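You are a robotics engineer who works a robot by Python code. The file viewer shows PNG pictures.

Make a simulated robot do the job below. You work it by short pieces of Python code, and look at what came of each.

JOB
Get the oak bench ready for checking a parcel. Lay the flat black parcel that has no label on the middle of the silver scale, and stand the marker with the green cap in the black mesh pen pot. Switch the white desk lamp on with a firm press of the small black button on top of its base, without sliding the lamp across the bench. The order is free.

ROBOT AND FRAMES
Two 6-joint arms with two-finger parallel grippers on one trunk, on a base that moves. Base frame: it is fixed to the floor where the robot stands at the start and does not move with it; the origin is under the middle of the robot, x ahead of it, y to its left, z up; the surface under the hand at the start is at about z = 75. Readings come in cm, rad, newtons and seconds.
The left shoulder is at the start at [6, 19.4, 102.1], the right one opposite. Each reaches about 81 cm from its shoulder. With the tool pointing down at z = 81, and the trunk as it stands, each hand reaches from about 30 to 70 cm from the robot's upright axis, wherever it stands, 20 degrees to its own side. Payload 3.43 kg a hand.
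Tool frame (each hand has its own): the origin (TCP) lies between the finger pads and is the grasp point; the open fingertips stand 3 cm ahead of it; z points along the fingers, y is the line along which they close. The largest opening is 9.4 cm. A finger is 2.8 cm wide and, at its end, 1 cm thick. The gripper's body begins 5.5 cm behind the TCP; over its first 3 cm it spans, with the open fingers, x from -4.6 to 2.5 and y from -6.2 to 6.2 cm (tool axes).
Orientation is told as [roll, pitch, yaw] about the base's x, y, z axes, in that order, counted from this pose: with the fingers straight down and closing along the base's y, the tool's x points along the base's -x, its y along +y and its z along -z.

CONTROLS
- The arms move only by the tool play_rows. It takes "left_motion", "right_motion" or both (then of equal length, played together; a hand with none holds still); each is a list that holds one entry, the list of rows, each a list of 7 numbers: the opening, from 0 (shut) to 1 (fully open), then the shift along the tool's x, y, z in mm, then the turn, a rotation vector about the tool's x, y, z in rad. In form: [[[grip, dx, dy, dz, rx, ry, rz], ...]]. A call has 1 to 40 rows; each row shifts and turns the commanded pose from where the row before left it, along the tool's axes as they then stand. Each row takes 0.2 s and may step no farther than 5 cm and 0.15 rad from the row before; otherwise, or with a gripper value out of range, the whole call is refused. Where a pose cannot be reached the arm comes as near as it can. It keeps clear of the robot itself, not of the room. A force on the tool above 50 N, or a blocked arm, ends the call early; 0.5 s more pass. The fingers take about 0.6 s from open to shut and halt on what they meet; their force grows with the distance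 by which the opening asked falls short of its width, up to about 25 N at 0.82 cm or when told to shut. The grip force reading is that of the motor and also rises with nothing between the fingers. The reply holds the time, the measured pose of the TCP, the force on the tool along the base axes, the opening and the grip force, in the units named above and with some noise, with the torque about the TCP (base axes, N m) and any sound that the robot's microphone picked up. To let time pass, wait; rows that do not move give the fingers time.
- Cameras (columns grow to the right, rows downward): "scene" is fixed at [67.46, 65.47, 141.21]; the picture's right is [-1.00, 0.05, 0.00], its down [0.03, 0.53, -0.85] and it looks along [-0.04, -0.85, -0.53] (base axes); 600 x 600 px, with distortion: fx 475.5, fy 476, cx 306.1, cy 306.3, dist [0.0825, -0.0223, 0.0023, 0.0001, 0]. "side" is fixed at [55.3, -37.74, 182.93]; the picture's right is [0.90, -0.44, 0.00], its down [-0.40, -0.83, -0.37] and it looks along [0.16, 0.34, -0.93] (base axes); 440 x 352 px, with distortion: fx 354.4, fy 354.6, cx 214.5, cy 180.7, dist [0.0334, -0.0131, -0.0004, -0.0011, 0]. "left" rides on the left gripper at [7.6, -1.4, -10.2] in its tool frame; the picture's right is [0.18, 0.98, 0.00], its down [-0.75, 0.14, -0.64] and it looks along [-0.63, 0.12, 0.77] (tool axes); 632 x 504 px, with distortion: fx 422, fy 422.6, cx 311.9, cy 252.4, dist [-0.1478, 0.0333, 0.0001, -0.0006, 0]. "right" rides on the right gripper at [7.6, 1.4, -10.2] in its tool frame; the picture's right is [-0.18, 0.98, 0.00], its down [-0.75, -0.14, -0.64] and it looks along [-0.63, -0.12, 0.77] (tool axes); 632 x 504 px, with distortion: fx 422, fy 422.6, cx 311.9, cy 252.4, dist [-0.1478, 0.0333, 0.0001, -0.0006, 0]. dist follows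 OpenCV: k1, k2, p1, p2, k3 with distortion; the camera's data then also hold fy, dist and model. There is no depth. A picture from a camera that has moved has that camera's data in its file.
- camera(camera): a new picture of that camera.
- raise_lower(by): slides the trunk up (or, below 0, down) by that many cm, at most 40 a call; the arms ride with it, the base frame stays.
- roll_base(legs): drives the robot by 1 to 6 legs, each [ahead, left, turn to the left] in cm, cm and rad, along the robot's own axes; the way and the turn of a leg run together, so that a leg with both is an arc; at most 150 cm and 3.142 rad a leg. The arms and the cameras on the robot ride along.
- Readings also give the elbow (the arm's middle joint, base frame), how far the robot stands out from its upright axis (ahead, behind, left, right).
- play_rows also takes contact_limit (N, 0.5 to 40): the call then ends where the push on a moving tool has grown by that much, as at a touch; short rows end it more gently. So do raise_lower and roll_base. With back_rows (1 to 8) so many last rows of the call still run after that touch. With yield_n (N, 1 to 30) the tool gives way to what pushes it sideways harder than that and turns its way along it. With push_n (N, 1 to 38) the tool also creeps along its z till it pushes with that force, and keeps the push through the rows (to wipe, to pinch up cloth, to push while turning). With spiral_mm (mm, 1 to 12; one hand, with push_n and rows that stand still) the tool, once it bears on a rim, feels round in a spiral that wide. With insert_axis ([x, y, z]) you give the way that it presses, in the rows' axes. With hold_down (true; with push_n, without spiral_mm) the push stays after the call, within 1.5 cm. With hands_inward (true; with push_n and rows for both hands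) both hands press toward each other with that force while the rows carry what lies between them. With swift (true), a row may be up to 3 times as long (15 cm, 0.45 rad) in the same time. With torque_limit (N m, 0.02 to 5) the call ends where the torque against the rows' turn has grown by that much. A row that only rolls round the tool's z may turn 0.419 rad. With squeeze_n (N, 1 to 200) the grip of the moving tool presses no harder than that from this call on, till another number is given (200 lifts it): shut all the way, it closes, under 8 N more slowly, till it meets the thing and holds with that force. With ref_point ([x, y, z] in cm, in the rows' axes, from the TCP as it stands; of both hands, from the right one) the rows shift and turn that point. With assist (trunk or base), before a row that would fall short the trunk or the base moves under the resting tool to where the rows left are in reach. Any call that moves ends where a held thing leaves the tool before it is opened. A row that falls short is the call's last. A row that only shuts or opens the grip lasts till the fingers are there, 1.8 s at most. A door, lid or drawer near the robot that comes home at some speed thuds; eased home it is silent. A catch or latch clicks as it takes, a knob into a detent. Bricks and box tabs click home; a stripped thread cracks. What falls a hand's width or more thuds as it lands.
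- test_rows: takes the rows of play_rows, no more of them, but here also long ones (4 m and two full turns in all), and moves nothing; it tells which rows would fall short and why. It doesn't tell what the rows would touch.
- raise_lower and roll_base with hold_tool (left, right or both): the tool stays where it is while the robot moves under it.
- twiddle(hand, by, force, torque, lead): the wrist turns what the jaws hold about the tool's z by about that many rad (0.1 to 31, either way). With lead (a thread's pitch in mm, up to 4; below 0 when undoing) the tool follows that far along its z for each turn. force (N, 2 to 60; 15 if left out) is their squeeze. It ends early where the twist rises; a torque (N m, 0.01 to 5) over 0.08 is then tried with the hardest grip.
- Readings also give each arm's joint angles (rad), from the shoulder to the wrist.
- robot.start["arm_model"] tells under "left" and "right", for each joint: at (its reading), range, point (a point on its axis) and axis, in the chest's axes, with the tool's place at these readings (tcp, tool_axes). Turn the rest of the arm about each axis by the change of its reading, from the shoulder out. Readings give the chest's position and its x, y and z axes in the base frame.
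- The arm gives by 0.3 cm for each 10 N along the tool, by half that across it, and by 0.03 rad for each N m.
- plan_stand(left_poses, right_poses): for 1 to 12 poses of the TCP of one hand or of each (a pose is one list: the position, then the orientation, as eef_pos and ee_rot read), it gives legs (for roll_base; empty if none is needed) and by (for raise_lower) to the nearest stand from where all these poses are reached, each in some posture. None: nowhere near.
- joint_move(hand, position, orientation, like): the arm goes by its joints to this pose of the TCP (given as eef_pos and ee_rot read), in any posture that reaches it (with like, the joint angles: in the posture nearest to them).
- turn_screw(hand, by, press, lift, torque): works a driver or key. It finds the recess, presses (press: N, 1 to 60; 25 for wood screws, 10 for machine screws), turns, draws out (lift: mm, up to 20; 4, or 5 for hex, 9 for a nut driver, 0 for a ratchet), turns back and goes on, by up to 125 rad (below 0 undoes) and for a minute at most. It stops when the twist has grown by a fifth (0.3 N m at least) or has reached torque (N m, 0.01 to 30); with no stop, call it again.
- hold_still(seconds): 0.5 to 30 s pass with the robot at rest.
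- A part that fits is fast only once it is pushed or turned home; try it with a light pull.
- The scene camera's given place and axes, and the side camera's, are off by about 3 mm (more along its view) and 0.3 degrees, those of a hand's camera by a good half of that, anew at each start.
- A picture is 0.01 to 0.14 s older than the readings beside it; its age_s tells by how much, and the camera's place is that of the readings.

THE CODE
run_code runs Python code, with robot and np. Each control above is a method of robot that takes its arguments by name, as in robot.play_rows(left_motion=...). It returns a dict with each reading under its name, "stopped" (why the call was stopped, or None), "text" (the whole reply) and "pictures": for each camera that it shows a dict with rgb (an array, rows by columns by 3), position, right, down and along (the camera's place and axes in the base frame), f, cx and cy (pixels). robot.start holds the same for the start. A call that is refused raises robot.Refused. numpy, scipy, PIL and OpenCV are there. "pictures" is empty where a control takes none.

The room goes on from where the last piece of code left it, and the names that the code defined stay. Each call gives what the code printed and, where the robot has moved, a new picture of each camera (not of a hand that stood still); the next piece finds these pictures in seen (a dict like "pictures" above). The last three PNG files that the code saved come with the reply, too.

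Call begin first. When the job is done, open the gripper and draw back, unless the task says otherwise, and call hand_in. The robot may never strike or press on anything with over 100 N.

Request:
begin()

```text
The code runs in /workdir/runs/start0.
time: 0.0
left_eef_pos: [41.13, 8.1, 111.75]
left_ee_rot: [0.001, -0.001, 0.002]
left_ft_force: [0.5, -0.2, 0.0]
left_ft_torque: [0.01, -0.01, -0.01]
left_grip_width: 9.4
left_gripper_force: 0.1
left_joint angles: [-0.539, 0.307, 0.0, 1.559, -0.3, 1.464, 0.599]
left_elbow: [17.11, 23.12, 132.04]
right_eef_pos: [39.73, -29.0, 113.37]
right_ee_rot: [0.001, 0.0, -0.001]
right_ft_force: [0.1, -0.8, 0.2]
right_ft_torque: [0.02, -0.03, 0.0]
right_grip_width: 9.41
right_gripper_force: 0.1
right_joint angles: [-0.058, 0.063, 0.0, 1.58, -0.351, 1.524, 0.079]
right_elbow: [11.55, -29.84, 131.8]
trunk travel left (down, up): [-45.0, 14.0]
robot x, y, heading: [-0.21, -0.18, 0.001]
stands out: [46.1, 31.0, 35.6, 36.0]
chest position: [-0.01, -0.08, 102.12]
chest axes: [[1.0, 0.0, 0.0], [0.0, 1.0, 0.0], [0.0, 0.0, 1.0]]
at 0 s; pictures: scene, right, left, side
```

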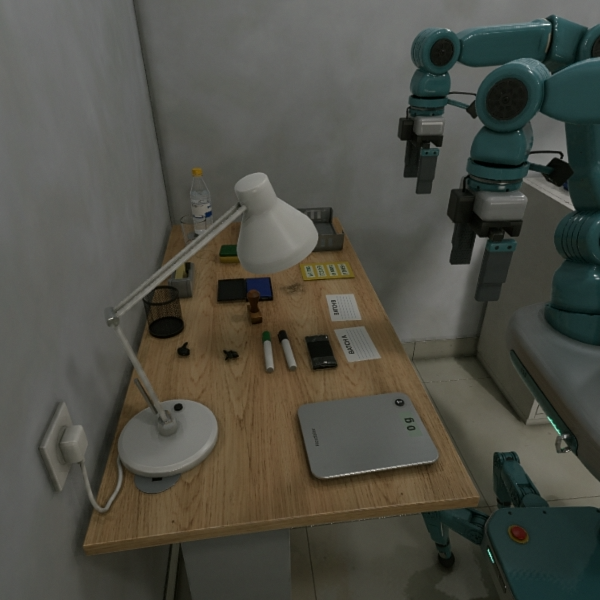

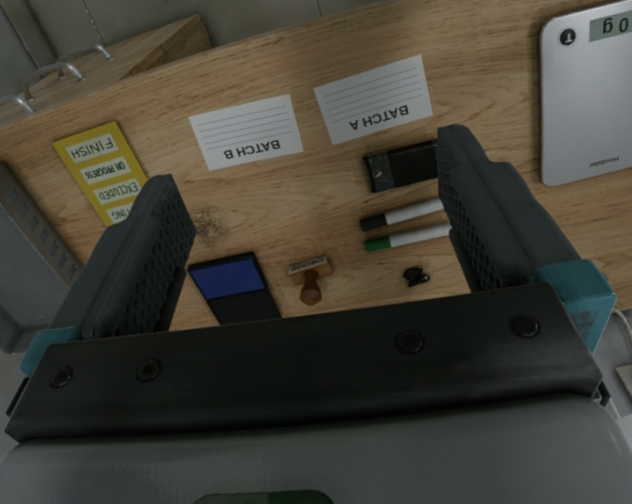

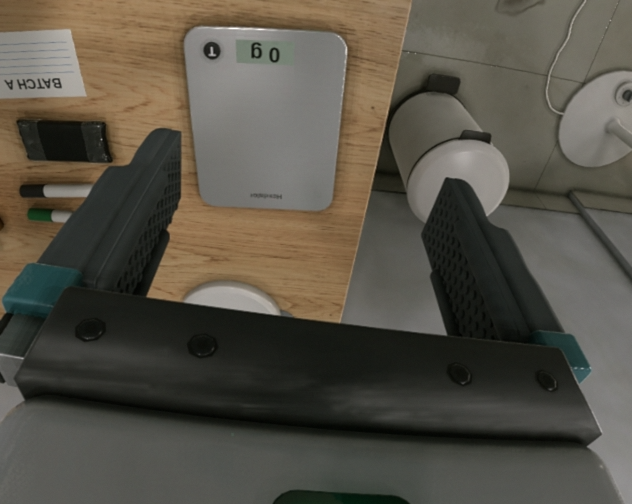

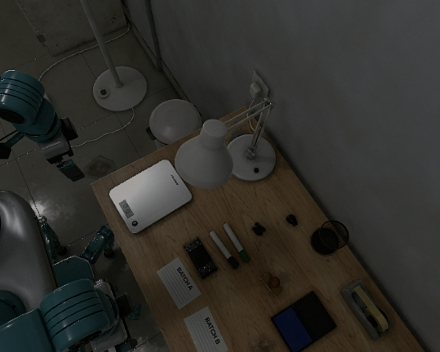

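```python
import numpy as np, cv2
from PIL import Image
print(robot.start.keys())
P=robot.start['pictures']
for k,v in P.items():
    print(k,{a:(b if a!='rgb' else b.shape) for a,b in v.items()})
print(robot.start['arm_model'])
def crop(pic,box,s,name,gain=1.0):
    im=pic['rgb'] if isinstance(pic,dict) else pic
    x0,y0,x1,y1=box
    c=im[y0:y1,x0:x1].astype(float)
    c=255*(c/255)**(1/gain)
    c=cv2.resize(c.astype(np.uint8),None,fx=s,fy=s,interpolation=cv2.INTER_CUBIC)
    Image.fromarray(c).save(name)
crop(P['scene'],(80,160,480,560),3,'a.png',1.3)
crop(P['side'],(90,70,420,352),3,'b.png',1.5)
```

```text
dict_keys(['stopped', 'text', 'time', 'left_eef_pos', 'left_ee_rot', 'left_ft_force', 'left_ft_torque', 'left_grip_width', 'left_gripper_force', 'left_joint angles', 'left_elbow', 'right_eef_pos', 'right_ee_rot', 'right_ft_force', 'right_ft_torque', 'right_grip_width', 'right_gripper_force', 'right_joint angles', 'right_elbow', 'trunk travel left (down, up)', 'robot x, y, heading', 'stands out', 'chest position', 'chest axes', 'pictures', 'arm_model'])
scene {'position': array([ 67.46,  65.47, 141.21]), 'right': array([-0.9986,  0.052 ,  0.    ]), 'down': array([ 0.0275,  0.5273, -0.8492]), 'along': array([-0.0442, -0.8481, -0.528 ]), 'f': 475.5, 'cx': 306.1, 'cy': 306.3, 'fy': 476.0, 'dist': array([ 0.0825, -0.0223,  0.0023,  0.0001,  0.    ]), 'model': 'radial', 'age_s': 0.059, 'rgb': (600, 600, 3)}
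right {'position': array([ 32.28, -27.46, 123.44]), 'right': array([1.838e-01, 9.830e-01, 6.000e-04]), 'down': array([ 0.7536, -0.1413,  0.6419]), 'along': array([ 0.631 , -0.1176, -0.7668]), 'f': 422.0, 'cx': 311.9, 'cy': 252.4, 'fy': 422.6, 'dist': array([-1.478e-01,  3.330e-02,  1.000e-04, -6.000e-04,  0.000e+00]), 'model': 'radial', 'age_s': 0.044, 'rgb': (504, 632, 3)}
left {'position': array([ 33.46,   6.66, 121.9 ]), 'right': array([-1.831e-01,  9.830e-01, -7.000e-04]), 'down': array([0.7526, 0.1406, 0.6434]), 'along': array([ 0.6325,  0.1173, -0.7656]), 'f': 422.0, 'cx': 311.9, 'cy': 252.4, 'fy': 422.6, 'dist': array([-1.478e-01,  3.330e-02,  1.000e-04, -6.000e-04,  0.000e+00]), 'model': 'radial', 'age_s': 0.035, 'rgb': (504, 632, 3)}
side {'position': array([ 55.3 , -37.74, 182.93]), 'right': array([ 0.9001, -0.4357,  0.    ]), 'down': array([-0.4041, -0.835 , -0.3735]), 'along': array([ 0.1627,  0.3362, -0.9276]), 'f': 354.4, 'cx': 214.5, 'cy': 180.7, 'fy': 354.6, 'dist': array([ 0.0334, -0.0131, -0.0004, -0.0011,  0.    ]), 'model': 'radial', 'age_s': 0.087, 'rgb': (352, 440, 3)}
{'left': {'at': [-0.53861, 0.30735, 0.0, 1.55945, -0.30037, 1.46485, 0.59917], 'range': [[-2.25147, 2.25147], [-1.46608, 2.05949], [0.0, 0.0], [0.03491, 2.56563], [-2.86234, 2.86234], [-2.00713, 2.00713], [-3.00197, 3.00197]], 'point': [[6.0, 14.08, -14.68], [6.0, 19.44, 0.0], [8.49, 21.17, 9.07], [17.14, 23.24, 29.81], [25.41, 18.84, 32.18], [41.12, 8.11, 30.16], [41.12, 8.11, 23.16]], 'axis': [[0.0, 0.3429, 0.9394], [0.513, 0.8063, -0.2944], [0.0, 0.0, 0.0], [0.513, 0.8063, -0.2944], [-0.8211, 0.561, 0.1057], [0.5641, 0.8257, -0.0001], [0.0, 0.0001, 1.0]], 'slides': [False, False, False, False, False, False, False], 'tcp': [41.12, 8.11, 9.66], 'tool_axes': [[-1.0, 0.0002, 0.0], [0.0002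, 1.0, -0.0001], [0.0, -0.0001, -1.0]]}, 'right': {'at': [-0.05777, 0.06283, 0.0, 1.57935, -0.35064, 1.5235, 0.07889], 'range': [[-2.25147, 2.25147], [-1.46608, 2.05949], [0.0, 0.0], [0.03491, 2.56563], [-2.86234, 2.86234], [-2.00713, 2.00713], [-3.00197, 3.00197]], 'point': [[6.0, -14.08, -14.68], [6.0, -19.44, 0.0], [6.6, -22.67, 8.97], [11.49, -29.96, 29.77], [20.71, -30.44, 32.63], [39.76, -28.93, 31.72], [39.76, -28.94, 24.72]], 'axis': [[0.0, 0.3429, -0.9394], [-0.0578, 0.9378, 0.3423], [0.0, 0.0, 0.0], [-0.0578, 0.9378, 0.3423], [0.9958, 0.0787, -0.0473], [-0.0788, 0.9969, -0.0009], [-0.0001, -0.0009, -1.0]], 'slides': [False, False, False, False, False, False, False], 'tcp': [39.76, -28.95, 11.22], 'tool_axes': [[-1.0, 0.0, 0.0001], [0.0, 1.0, -0.0009], [-0.0001, -0.0009, -1.0]]}}
at 0 s; pictures: a.png, b.png
```

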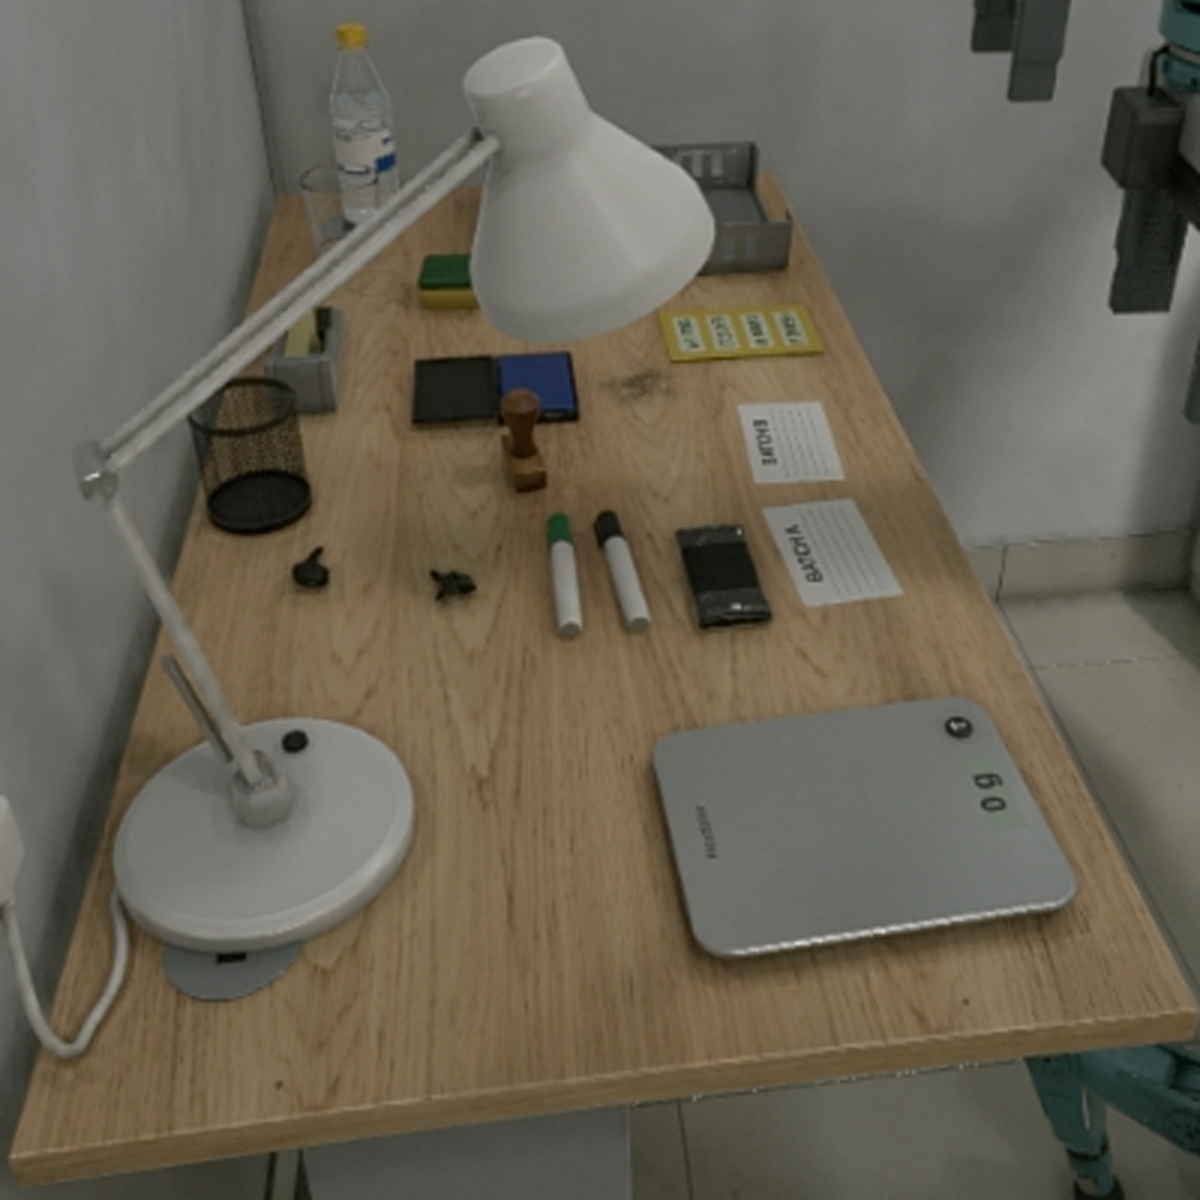

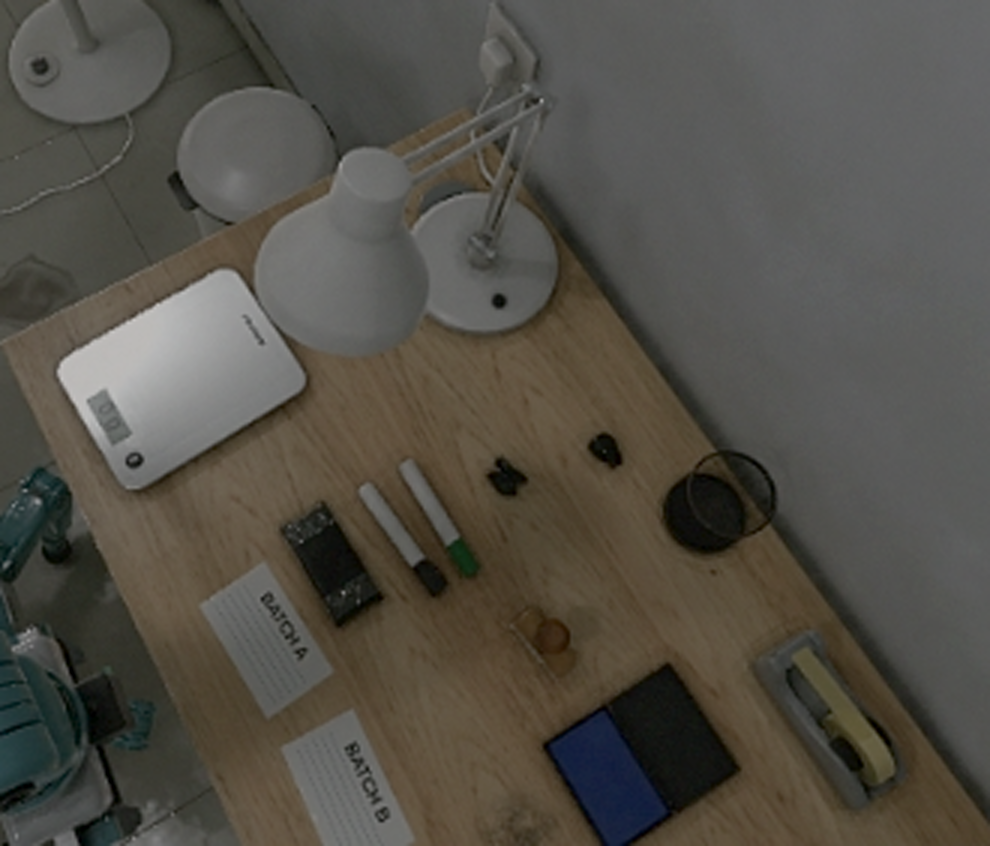

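```python
from scipy.spatial.transform import Rotation as Rot
def Kof(p): return np.array([[p['f'],0,p['cx']],[0,p['fy'],p['cy']],[0,0,1.]])
def Rof(p): return np.array([p['right'],p['down'],p['along']],float)
def ray(p,uv):
    n=cv2.undistortPointsIter(np.array([[uv]],float),Kof(p),np.array(p['dist'],float),None,None,(cv2.TERM_CRITERIA_COUNT|cv2.TERM_CRITERIA_EPS,100,1e-9))[0,0]
    d=Rof(p).T@np.array([n[0],n[1],1.]); return np.array(p['position'],float),d/np.linalg.norm(d)
def onz(p,uv,z):
    o,d=ray(p,uv); return o+d*(z-o[2])/d[2]
def proj(p,X):
    X=np.atleast_2d(np.array(X,float)); c=(X-p['position'])@Rof(p).T
    uv,_=cv2.projectPoints(c,np.zeros(3),np.zeros(3),Kof(p),np.array(p['dist'],float)); return uv[:,0]
def tri(*obs):
    A=np.zeros((3,3));b=np.zeros(3);rs=[]
    for p,uv in obs:
        o,d=ray(p,uv);M=np.eye(3)-np.outer(d,d);A+=M;b+=M@o;rs.append((o,M))
    X=np.linalg.solve(A,b); return X.round(2),[round(float(np.linalg.norm(M@(X-o))),2) for o,M in rs]
np.set_printoptions(precision=2,suppress=True,linewidth=150)
S=lambda x,y:(80+x/3-1/3,160+y/3-1/3)
D=lambda x,y:(90+x/3-1/3,70+y/3-1/3)
sc,sd,L0,R0=P['scene'],P['side'],P['left'],P['right']
print('button',tri((sc,S(295,741)),(sd,D(499,300))))
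print('tare',tri((sc,S(959,727)),(sd,D(134,460)),(L0,(212,50)),(R0,(568,37))))
print('green tip',tri((sc,S(558,517)),(sd,D(470,572)),(L0,(28,214)),(R0,(365,245))))
print('green end',tri((sc,S(569,630)),(sd,D(406,464))))
print('black tip',tri((sc,S(606,515)),(sd,D(438,590)),(L0,(20,191)),(R0,(361,223))))
print('black end',tri((sc,S(638,625)),(sd,D(364,487))))
print('pot base',tri((sc,S(259,499)),(sd,D(704,511))))
print('pot rim',tri((sc,S(244,404)),(sd,D(731,493))))
print('shade top',tri((sc,S(514,67)),(sd,D(374,175))))
print('elbow',tri((sc,S(97,470)),(sd,D(538,98))))
print('hub',tri((sc,S(262,795)),(sd,D(482,250))))
print('card A',tri((sc,S(763,508)),(sd,D(332,672)),(R0,(333,143))),tri((sc,S(901,595)),(sd,D(201,606)),(R0,(421,54)),(L0,(70,29))))
for n,a,b in [('c1',(678,531),(381,597)),('c2',(741,525),(341,622)),('c3',(771,617),(281,527)),('c4',(700,625),(323,502))]:
    print(n,tri((sc,S(*a)),(sd,D(*b))))
for uv in [(186,25),(349,31),(332,213),(201,206)]: print(onz(L0,uv,77))
for uv in [(10,1160),(1197,1012),(770,172),(277,195)]: print(onz(sc,S(*uv),75))
crop(L0,(0,90,160,240),6,'a.png',1.5)
crop(R0,(330,110,490,300),6,'b.png',1.5)
```

```text
button (array([87.71, -2.03, 77.87]), [0.21, 0.21])
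tare (array([45.87, -1.58, 77.17]), [0.27, 0.34, 0.18, 0.33])
green tip (array([ 71.55, -26.66,  76.52]), [0.78, 0.5, 0.15, 0.54])
green end (array([ 70.87, -13.61,  76.38]), [0.28, 0.28])
black tip (array([ 67.78, -26.85,  76.44]), [0.78, 0.5, 0.13, 0.65])
black end (array([ 65.96, -13.9 ,  76.38]), [0.3, 0.3])
pot base (array([ 95.74, -31.03,  76.6 ]), [0.29, 0.29])
pot rim (array([ 95.61, -31.23,  85.26]), [0.27, 0.27])
shade top (array([ 71.71,  -4.25, 119.54]), [0.24, 0.24])
elbow (array([ 92.45,   5.27, 102.88]), [0.2, 0.2])
hub (array([88.46,  3.59, 79.07]), [0.18, 0.18])
card A (array([ 55.32, -28.93,  75.56]), [0.48, 0.3, 0.33]) (array([ 46.3 , -17.55,  75.17]), [0.43, 0.24, 0.24, 0.26])
c1 (array([ 62.63, -24.58,  76.82]), [0.24, 0.24])
c2 (array([ 57.9 , -25.01,  76.93]), [0.03, 0.03])
c3 (array([ 56.57, -14.02,  76.64]), [0.19, 0.19])
c4 (array([ 61.55, -13.53,  76.51]), [0.32, 0.32])
[43.81 -4.18 77.  ]
[41.65 11.91 77.  ]
[63.56 14.87 77.  ]
[65.52 -1.91 77.  ]
[97.16 22.2  75.  ]
[37.62 17.47 75.  ]
[  47.24 -103.84   75.  ]
[107.29 -99.07  75.  ]
at 0 s; pictures: a.png, b.png
```

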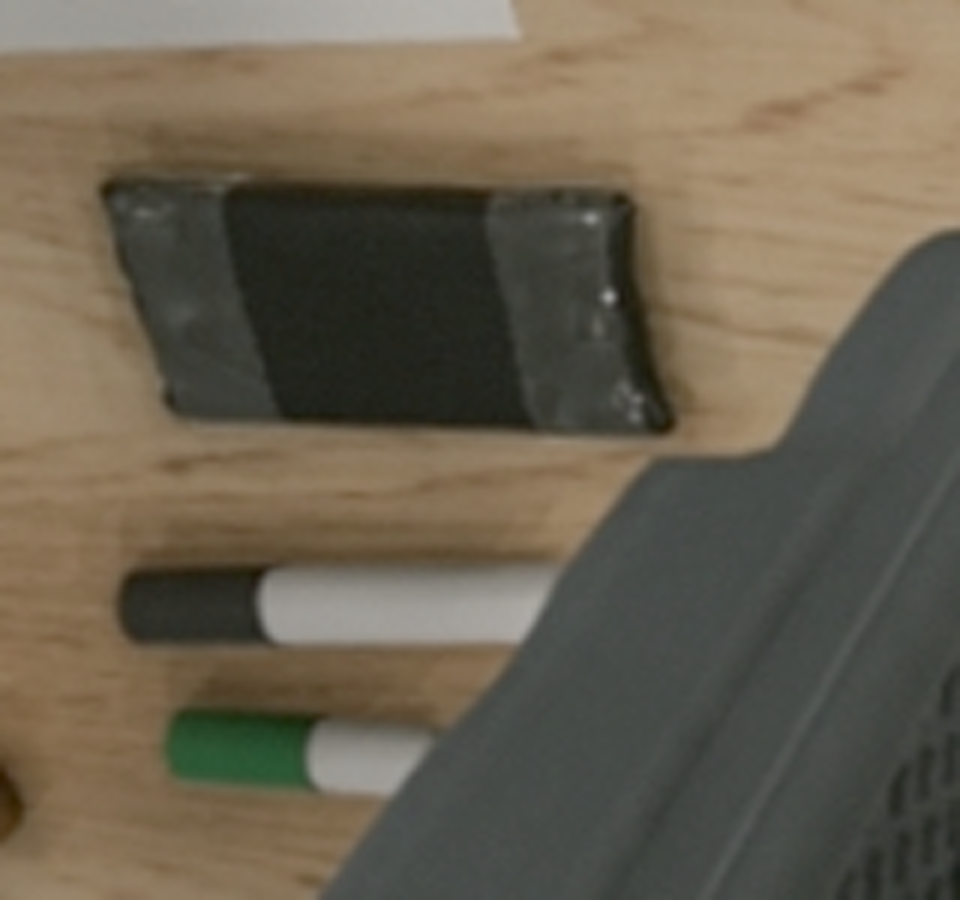

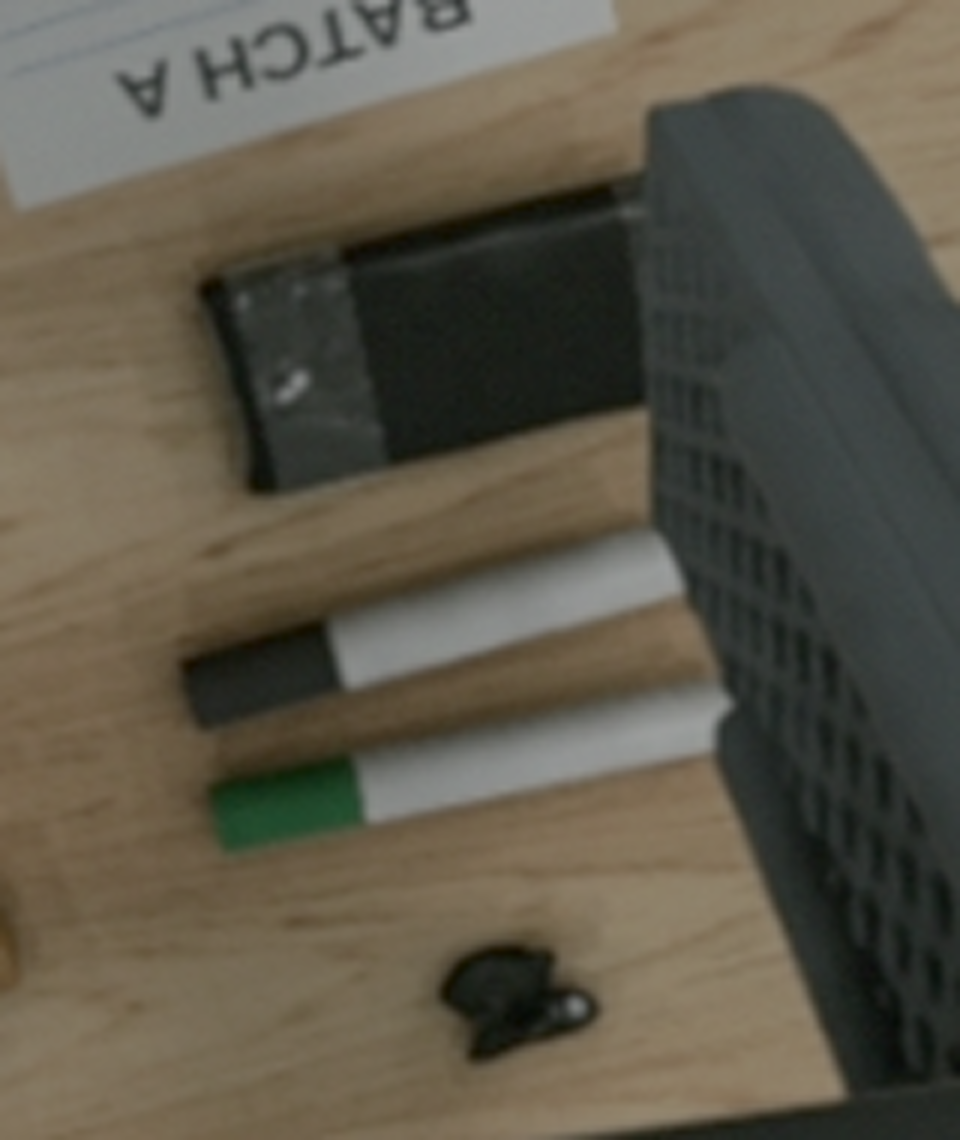

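```python
from scipy.optimize import least_squares
R0m=np.diag([-1.,1,-1])
def rpy2R(r): return Rot.from_euler('xyz',r).as_matrix()@R0m
def R2rpy(R): return Rot.from_matrix(R@R0m).as_euler('xyz')
st=robot.start
G={'left':1.0,'right':1.0}
def upd(r,show=True,h=None):
    global st
    st=r
    if show:
        print('t',r['time'],'stopped',r['stopped'])
        for a in ([h] if h else ['left','right']):
            print(a,r[a+'_eef_pos'],r[a+'_ee_rot'],'F',r[a+'_ft_force'],'T',r[a+'_ft_torque'],'w',r[a+'_grip_width'],'gf',r[a+'_gripper_force'],'q',r[a+'_joint angles'],'elb',r[a+'_elbow'])
        for l in r['text'].split('\n'):
            if 'sound' in l.lower() or 'hear' in l.lower() or 'short' in l.lower(): print(l)
    return r
def pose(h): return np.array(st[h+'_eef_pos'],float),rpy2R(st[h+'_ee_rot'])
def mkrows(h,wps,g=None,step=3.0,astep=0.11,start=None):
    p,R=start if start is not None else pose(h)
    g=G[h] if g is None else g
    rows=[]
    for q,Q in wps:
        q=np.array(q,float); Q=R if Q is None else Q
        rv=Rot.from_matrix(R.T@Q).as_rotvec()
        n=max(1,int(np.ceil(max(np.linalg.norm(q-p)/step,np.linalg.norm(rv)/astep))))
        d=(q-p)/n; dR=Rot.from_rotvec(rv/n).as_matrix()
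        for i in range(n):
            rows.append([float(g),*map(float,R.T@d*10),*map(float,rv/n)]); R=R@dR
        p=q
    return rows
def play(h,rows,show=True,**kw):
    for i in range(0,len(rows),40):
        r=robot.play_rows(**{h+'_motion':[rows[i:i+40]]},**kw); G[h]=rows[min(i+39,len(rows)-1)][0]
        upd(r,False)
        if r['stopped']: break
    return upd(r,show,h)
def move(h,wps,g=None,step=3.0,astep=0.11,show=True,**kw): return play(h,mkrows(h,wps,g,step,astep),show,**kw)
def test(h,wps,**k):
    rows=mkrows(h,wps,step=5,astep=0.15,**k)
    r=robot.test_rows(**{h+'_motion':[rows]}); print(r['text'])
AM=robot.start['arm_model']
def fk(h,q,chest=None):
    m=AM[h]; T=np.eye(4); pts=[]
    for i in range(7):
        a=np.array(m['axis'][i]);p=np.array(m['point'][i])
        pts.append(T[:3,:3]@p+T[:3,3])
        if np.linalg.norm(a)>0:
            Rr=Rot.from_rotvec(a/np.linalg.norm(a)*(q[i]-m['at'][i])).as_matrix()
            M=np.eye(4);M[:3,:3]=Rr;M[:3,3]=p-Rr@p;T=T@M
    pts.append(T[:3,:3]@np.array(m['tcp'])+T[:3,3]); R=T[:3,:3]@np.array(m['tool_axes']).T
    cp,cR=chest if chest is not None else (np.array(st['chest position']),np.array(st['chest axes']).T)
    return np.array(pts)@cR.T+cp,cR@R
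def ik(h,p,R,q0=None,chest=None):
    q0=np.array(st[h+'_joint angles'] if q0 is None else q0,float); idx=[0,1,3,4,5,6]
    rg=np.array(AM[h]['range'])[idx]
    def f(x):
        q=np.zeros(7);q[idx]=x;pts,Q=fk(h,q,chest)
        return np.r_[pts[-1]-p,20*Rot.from_matrix(Q.T@R).as_rotvec()]
    s=least_squares(f,np.clip(q0[idx],rg[:,0]+1e-3,rg[:,1]-1e-3),bounds=(rg[:,0],rg[:,1]))
    q=np.zeros(7);q[idx]=s.x; return q,np.linalg.norm(s.fun)
print(fk('right',st['right_joint angles'])[0])
# shade rim fit
rimS=[S(*a) for a in [(471,268),(482,310),(512,334),(560,340),(620,325),(670,295),(705,255),(714,225)]]
rimD=[D(*a) for a in [(256,275),(268,315),(305,345),(350,355),(395,342),(422,310),(429,280),(270,235)]]
def circ(x,n=200):
    c=x[:3];nz=np.array([x[3],x[4],1.]);nz/=np.linalg.norm(nz);u=np.cross(nz,[1,0,0]);u/=np.linalg.norm(u);v=np.cross(nz,u)
    t=np.linspace(0,2*np.pi,n);return c+x[5]*(np.outer(np.cos(t),u)+np.outer(np.sin(t),v))
def cres(x,obs):
    C=circ(x,1000);o=[]
    for p,pts in obs:
        uv=proj(p,C);o+=[np.min(np.linalg.norm(uv-np.array(a),axis=1)) for a in pts]
    return o
s=least_squares(cres,[68,-6,106,0.3,0.1,7.5],args=([(sc,rimS),(sd,rimD)],),diff_step=1e-3);print(s.x,s.fun); shade=s.x
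C=circ(shade);print(C.min(0),C.max(0))
print('upper arm end',tri((sc,S(490,140)),(sd,D(408,170))))
print('stamp',tri((sc,S(520,405)),(sd,D(552,635))))
print('clips',tri((sc,S(453,583)),(sd,D(507,477))),tri((sc,S(311,570)),(sd,D(605,449))))
crop(sc,(400,280,600,600),3,'a.png',1.6)
crop(sd,(0,150,200,352),5,'b.png',1.8)
crop(R0,(0,0,320,360),3,'c.png',1.5)
```

```text
[[  5.99 -14.16  87.44]
 [  5.99 -19.52 102.12]
 [  6.59 -22.75 111.09]
 [ 11.49 -30.04 131.89]
 [ 20.71 -30.51 134.74]
 [ 39.76 -28.99 133.82]
 [ 39.75 -29.01 126.82]
 [ 39.73 -29.02 113.32]]
[ 68.41  -5.69 108.67   0.24   0.13   6.85] [2.14 0.88 0.86 1.41 0.44 1.2  2.13 0.56 0.3  1.35 1.58 1.27 0.24 2.08 1.38 0.34]
[ 61.75 -12.48 106.84] [ 75.06   1.1  110.51]
upper arm end (array([ 73.95,  -3.4 , 116.41]), [0.66, 0.66])
stamp (array([ 74.9 , -35.09,  82.3 ]), [0.29, 0.29])
clips (array([ 79.51, -19.34,  76.49]), [0.24, 0.24]) (array([ 90.01, -21.16,  76.74]), [0.3, 0.3])
at 0 s; pictures: a.png, b.png, c.png
```

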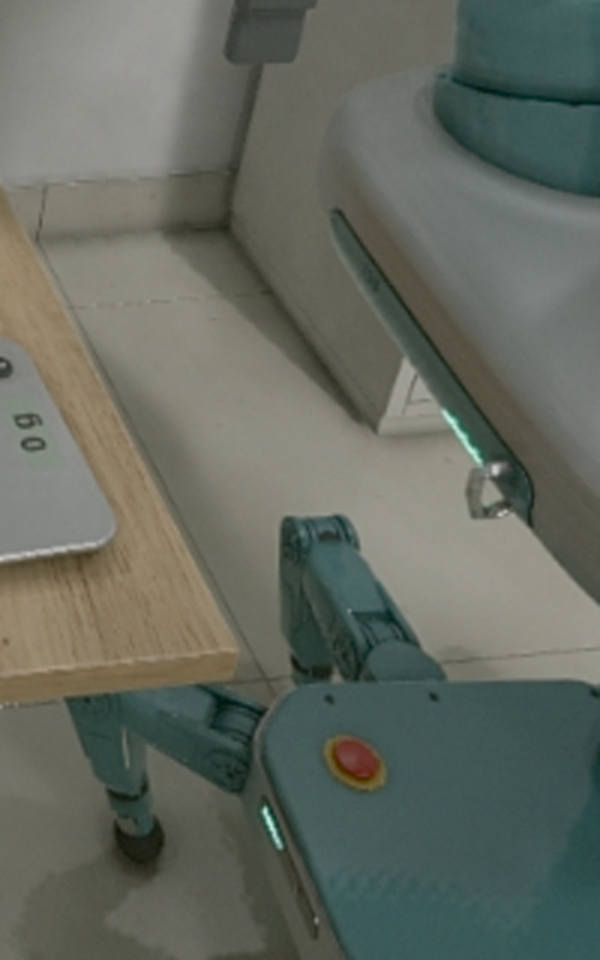

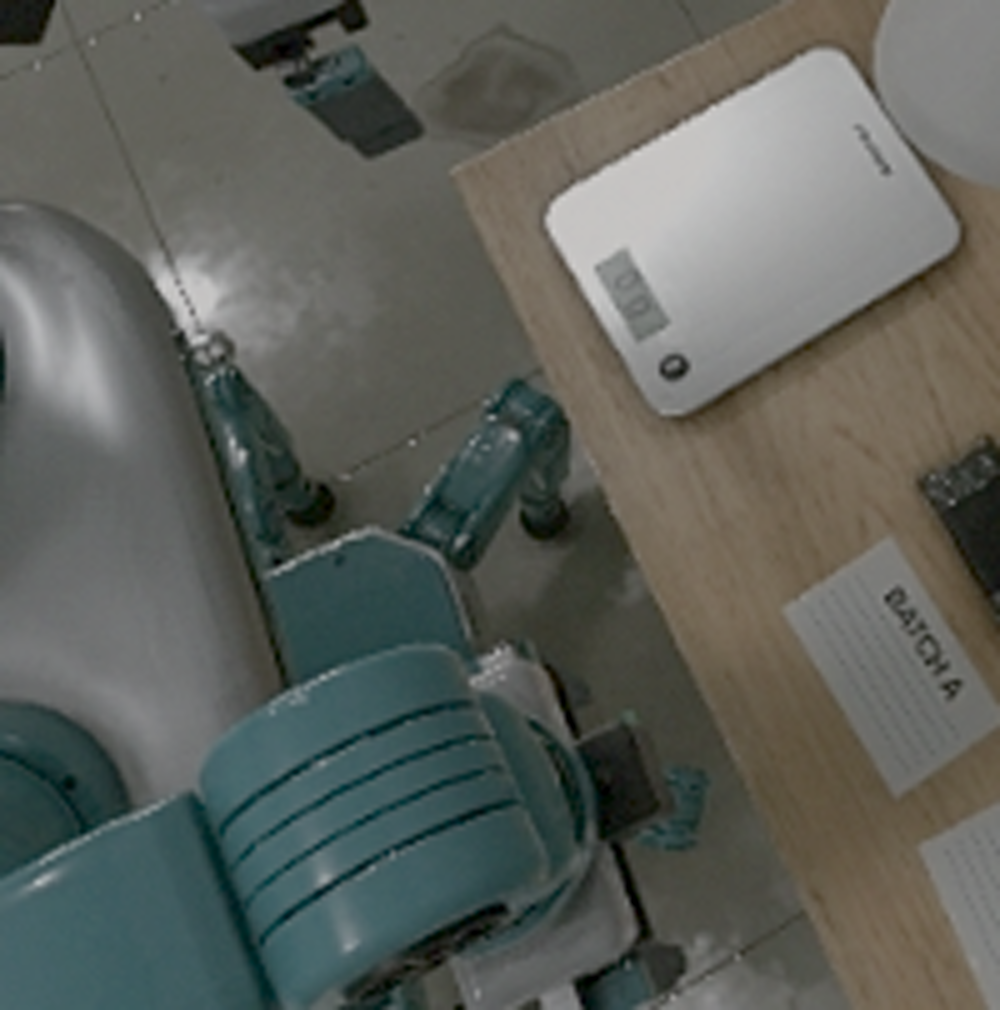

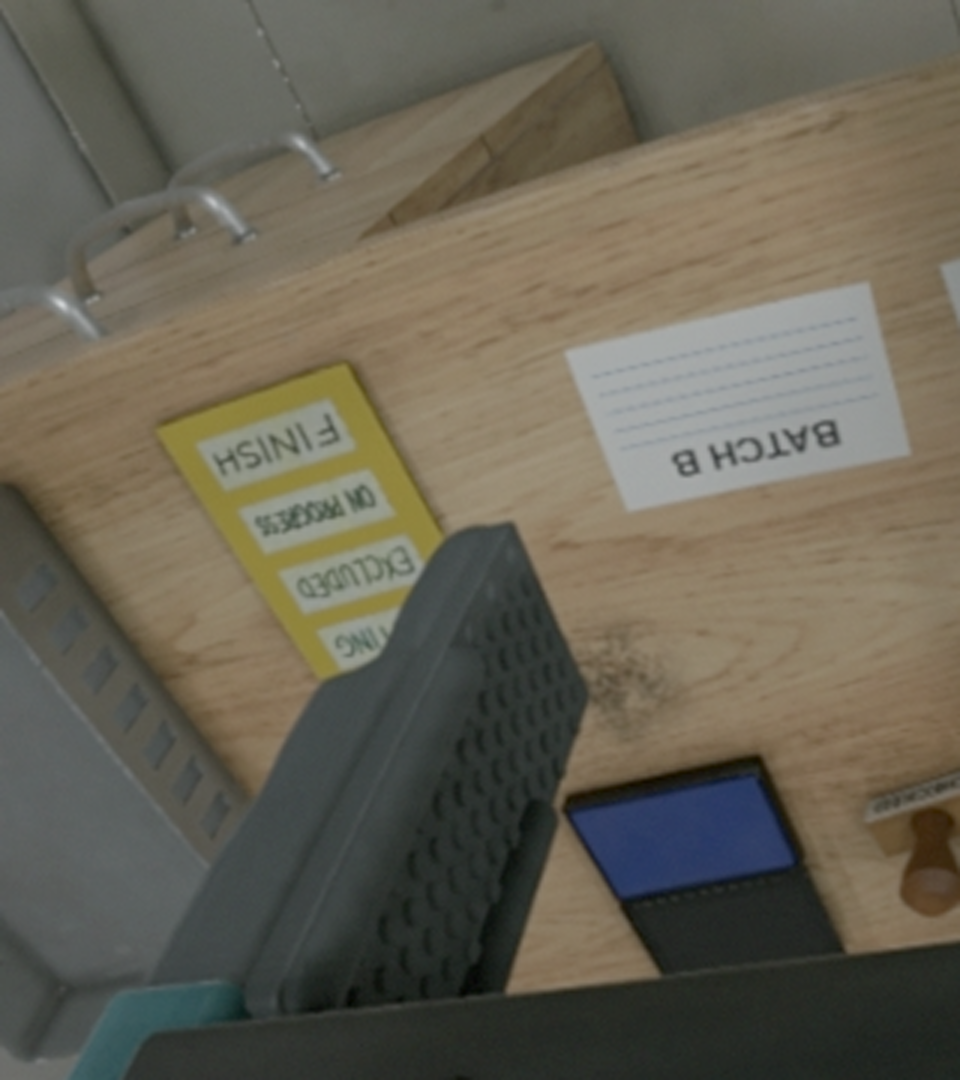

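```python
wp=[([46,-42,113],rpy2R([0,-0.45,-0.6]))]
test('right',wp)
move('right',wp)
```

```text
every row is in reach
t 1.9 stopped None
right [45.95, -42.09, 112.9] [0.001, -0.446, -0.602] F [0.1, 1.0, 0.5] T [0.02, -0.05, 0.01] w 9.41 gf 0.0 q [0.199, 0.045, 0.0, 1.58, -0.557, 1.047, 0.501] elb [10.87, -31.19, 131.69]
at 2 s; pictures: scene, right, side
```

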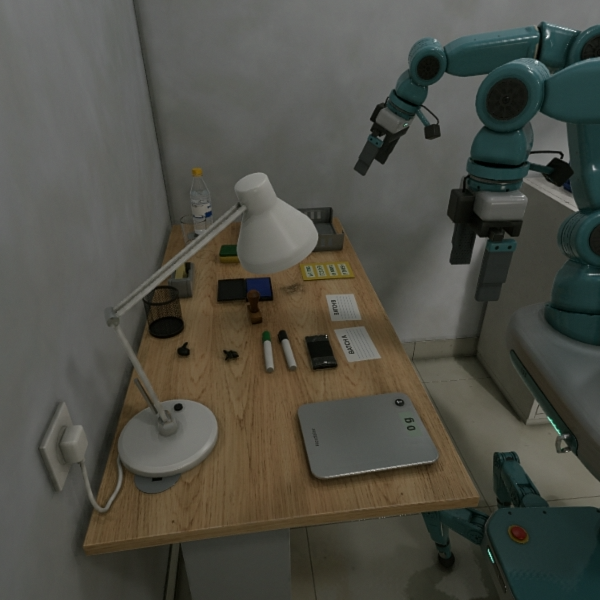

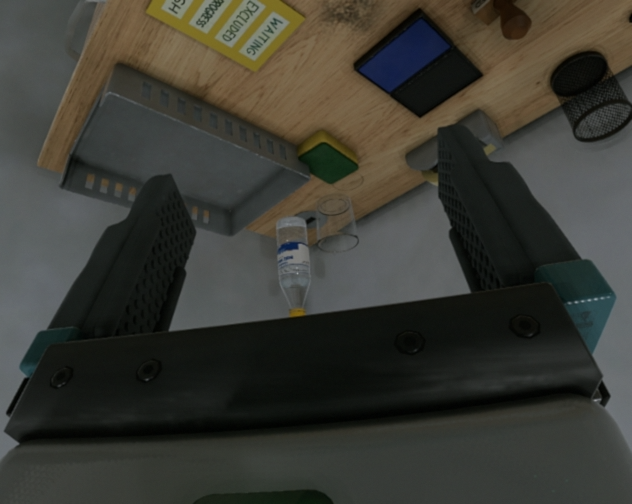

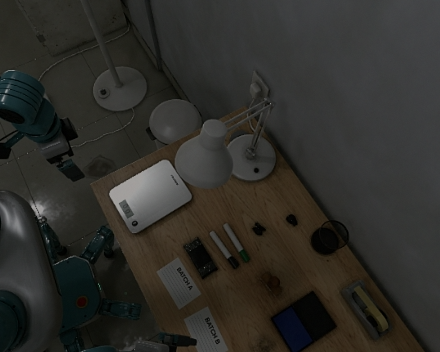

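```python
R1=seen['right']
print('floor lamp',onz(sd,(120,88),2),'bin',onz(sd,(175,122),30))
wl=[([30,30,112],rpy2R([0,0,0.3]))]
test('left',wl); move('left',wl)
yp=np.radians(96)
wp=[([50,-30,100],rpy2R([0,0,0.6])),([59.6,-19.3,88],rpy2R([0,0,yp]))]
test('right',wp)
print(ik('right',[59.6,-19.3,78],rpy2R([0,0,yp])),ik('right',[53.6,5.2,80],rpy2R([0,0,yp])))
print(ik('right',[59.6,-19.3,78],rpy2R([0,0,yp-np.pi])),ik('right',[53.6,5.2,80],rpy2R([0,0,yp-np.pi])))
move('right',wp)
```

```text
floor lamp [ 61.65 107.97   2.  ] bin [78.15 54.57 30.  ]
every row is in reach
t 4.2 stopped None
left [30.03, 29.87, 111.83] [-0.003, 0.005, 0.301] F [0.1, 0.9, -0.2] T [-0.04, -0.03, 0.01] w 9.4 gf 0.1 q [-0.023, -0.241, 0.0, 1.929, -0.349, 1.473, 0.36] elb [1.82, 30.62, 131.92]
every row is in reach
(array([ 0.02,  1.08,  0.  ,  1.19, -0.45,  0.92, -1.41]), np.float64(3.591466564786133e-13)) (array([-0.45,  1.2 ,  0.  ,  1.19, -0.39,  0.94, -0.97]), np.float64(3.695976280271608e-12))
(array([ 0.02,  1.08,  0.  ,  1.19, -0.45,  0.92,  1.73]), np.float64(3.7352014569228357e-14)) (array([-0.45,  1.2 ,  0.  ,  1.19, -0.39,  0.94,  2.17]), np.float64(3.2907148612657467e-14))
t 9.1 stopped None
right [59.51, -19.19, 88.08] [0.0, 0.007, 1.684] F [0.1, 0.1, 0.5] T [-0.04, 0.0, -0.02] w 9.41 gf 0.0 q [-0.047, 0.911, 0.0, 1.175, -0.4, 1.107, -1.447] elb [33.56, -24.27, 118.22]
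at 9 s; pictures: scene, right, left, side
```

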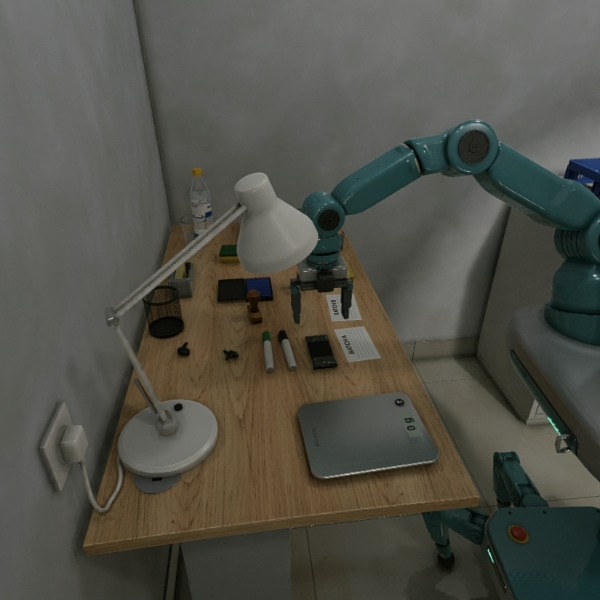

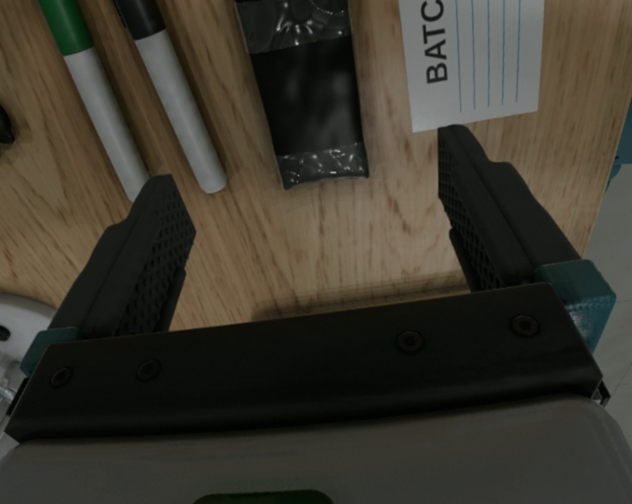

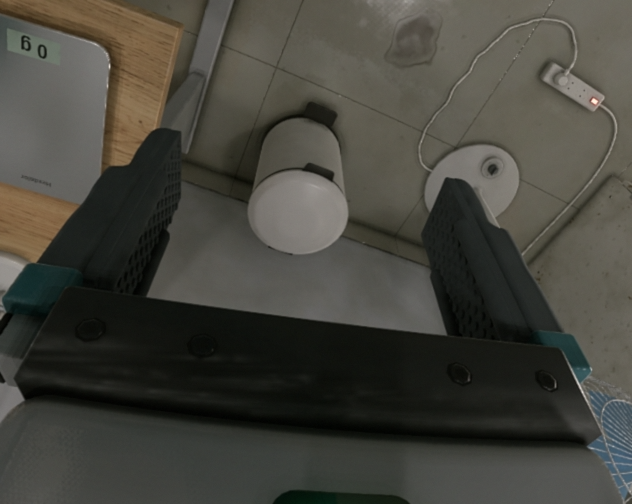

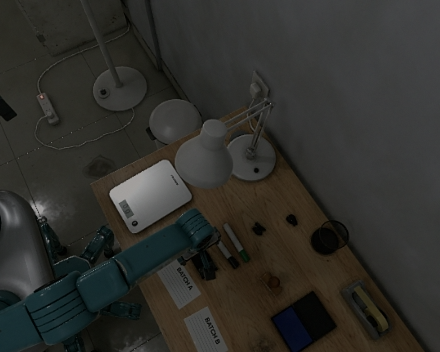

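```python
R2=seen['right']
move('right',[([60.2,-26,88],rpy2R([0,0,yp]))])
R3=robot.camera(camera='right')['pictures']['right']
crop(R2,(0,0,632,300),2,'a.png',1.5)
crop(R3,(0,0,632,300),2,'b.png',1.5)
```

```text
t 10.4 stopped None
right [60.1, -25.94, 88.12] [-0.004, -0.003, 1.674] F [0.6, 0.0, -1.1] T [-0.01, 0.01, 0.01] w 9.41 gf 0.1 q [0.073, 0.901, 0.0, 1.105, -0.382, 1.136, -1.585] elb [33.19, -27.49, 117.41]
at 10 s; pictures: scene, right, side, a.png, b.png
```

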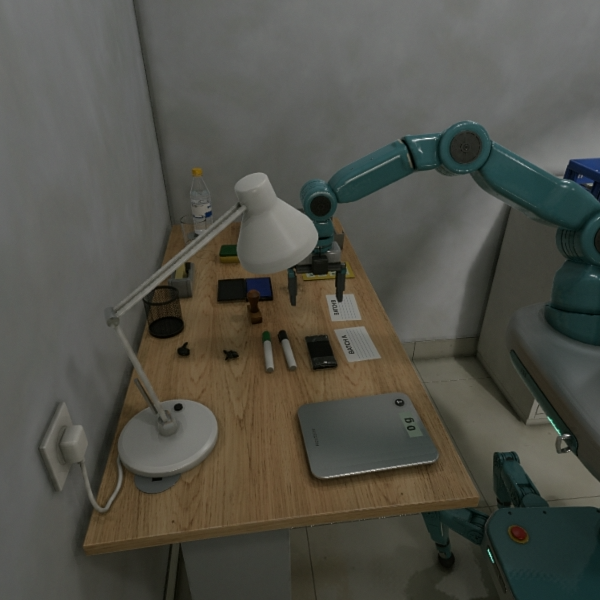

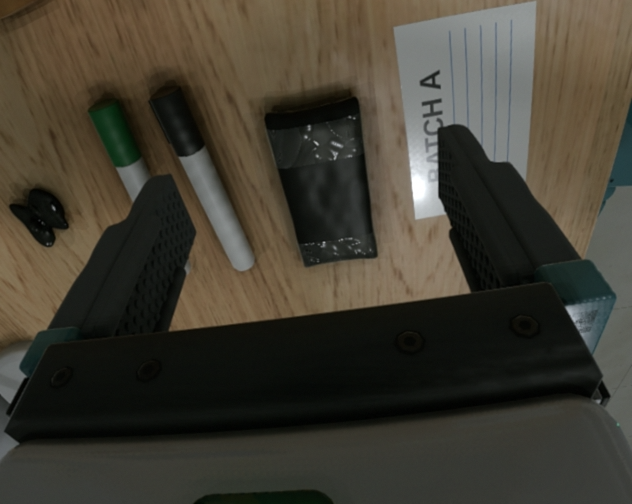

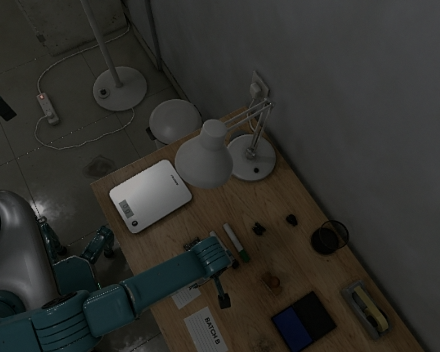

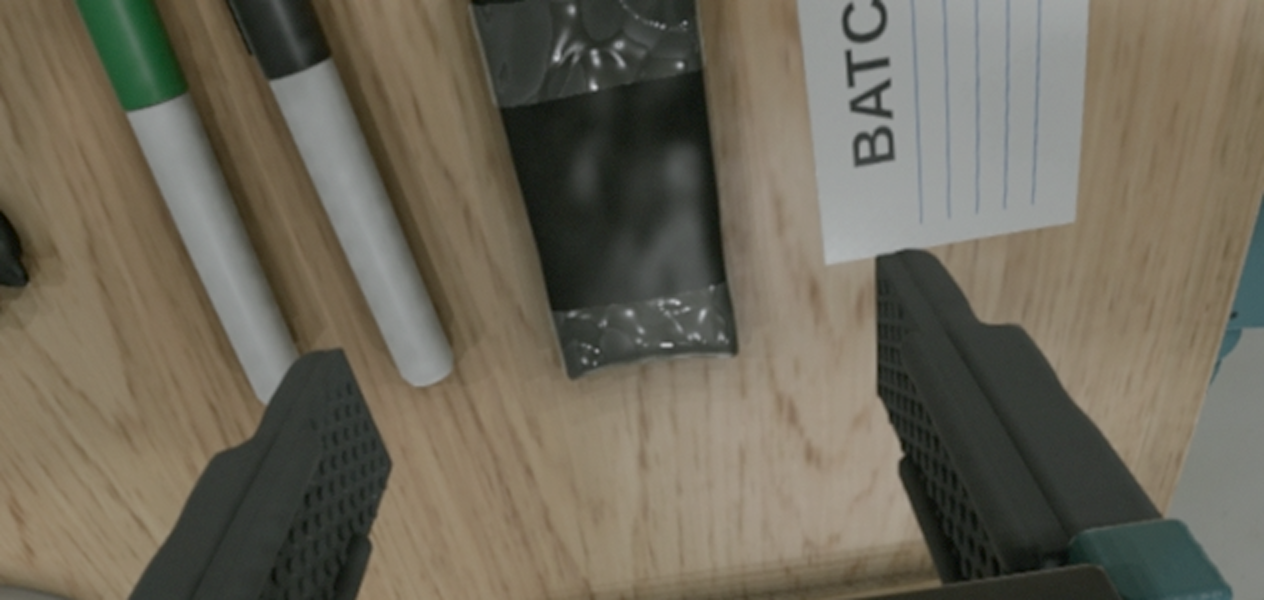

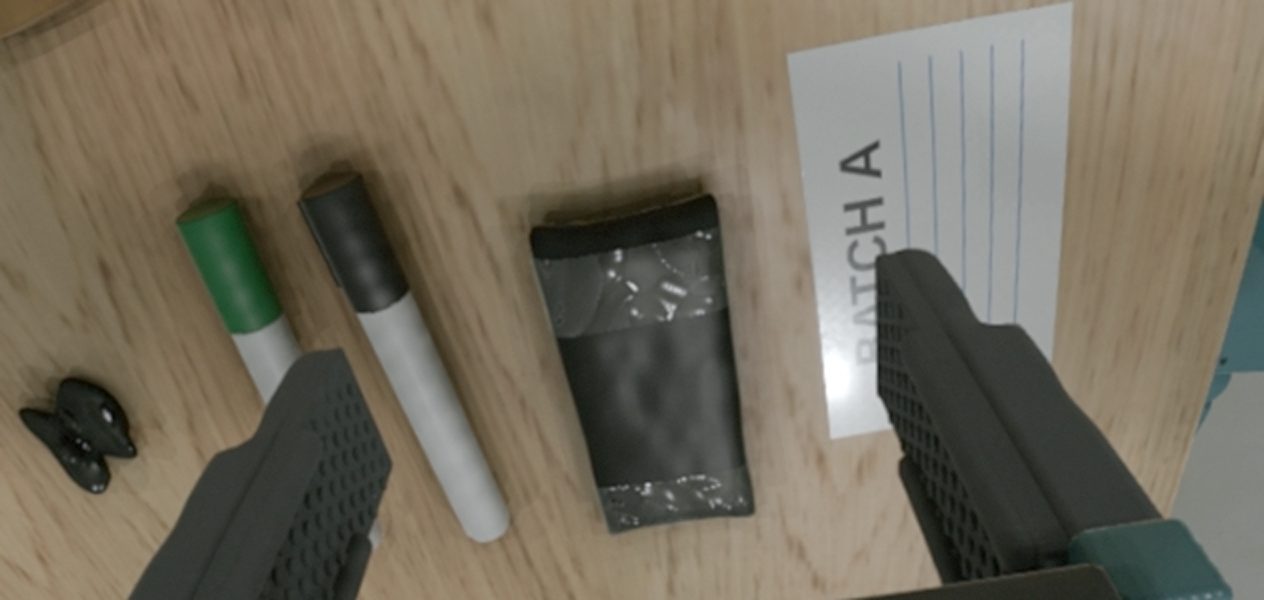

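```python
H=lambda x,y:(x/2-.25,y/2-.25)
print('card',tri((R2,H(827,264)),(R3,H(831,438)),(R0,(432,115)),(L0,(86,96))))
print('card',tri((R3,H(788,54)),(R0,(333,143))))
print('card',tri((R2,H(1075,222)),(R0,(421,54)),(L0,(70,29))))
print('parcel',tri((R2,H(571,378)),(R3,H(611,532)),(L0,(672/6,90+428/6))))
print('parcel',tri((R2,H(737,353)),(R3,H(753,513)),(L0,(630/6,90+200/6))))
print('parcel',tri((R3,H(532,240)),(R0,(330+255/6,110+490/6))))
def ortho(p,x0,x1,y0,y1,z,s=30,gain=1.5,grid=1):
    xs=np.arange(x1,x0,-1/s);ys=np.arange(y1,y0,-1/s)
    X,Y=np.meshgrid(xs,ys,indexing='ij');uv=proj(p,np.c_[X.ravel(),Y.ravel(),np.full(X.size,z)]).reshape(*X.shape,2).astype(np.float32)
    im=cv2.remap(p['rgb'],uv[...,0],uv[...,1],cv2.INTER_CUBIC);im=(255*(im/255)**(1/gain)).astype(np.uint8).copy()
    ov=im.copy()
    for x in range(int(np.ceil(x0)),int(x1)+1):
        if x%grid==0:
            r=int((x1-x)*s);cv2.line(ov,(0,r),(im.shape[1],r),(0,255,255),1)
    for y in range(int(np.ceil(y0)),int(y1)+1):
        if y%grid==0:
            c=int((y1-y)*s);cv2.line(ov,(c,0),(c,im.shape[0]),(0,255,255),1)
    im=cv2.addWeighted(im,.75,ov,.25,0)
    for x in range(int(np.ceil(x0)),int(x1)+1):
        if x%(2*grid)==0: cv2.putText(im,str(x),(0,int((x1-x)*s)+4),0,.4,(255,255,0),1)
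    for y in range(int(np.ceil(y0)),int(y1)+1):
        if y%(2*grid)==0: cv2.putText(im,str(y),(int((y1-y)*s)-10,12),0,.4,(255,255,0),1)
    return im
def sv(ims,n,ax=1): Image.fromarray(np.concatenate(ims,ax)).save(n)
sv([ortho(p,54,75,-29,-11,76.0) for p in (R2,R3)],'a.png')
sv([ortho(p,54,75,-29,-11,76.0) for p in (R0,L0)],'b.png')
sv([ortho(p,39,69,-7,18,77.0,s=20) for p in (L0,sc,sd)],'c.png')
```

```text
card (array([ 53.74, -16.47,  74.86]), [0.16, 0.1, 0.21, 0.08])
card (array([ 55.56, -28.96,  74.45]), [0.14, 0.14])
card (array([ 46.24, -17.52,  74.87]), [0.11, 0.17, 0.1])
parcel (array([ 61.58, -13.54,  75.8 ]), [0.08, 0.1, 0.06])
parcel (array([ 56.49, -13.98,  75.74]), [0.1, 0.1, 0.01])
parcel (array([ 62.77, -24.85,  75.87]), [0.17, 0.17])
at 10 s; pictures: a.png, b.png, c.png
```

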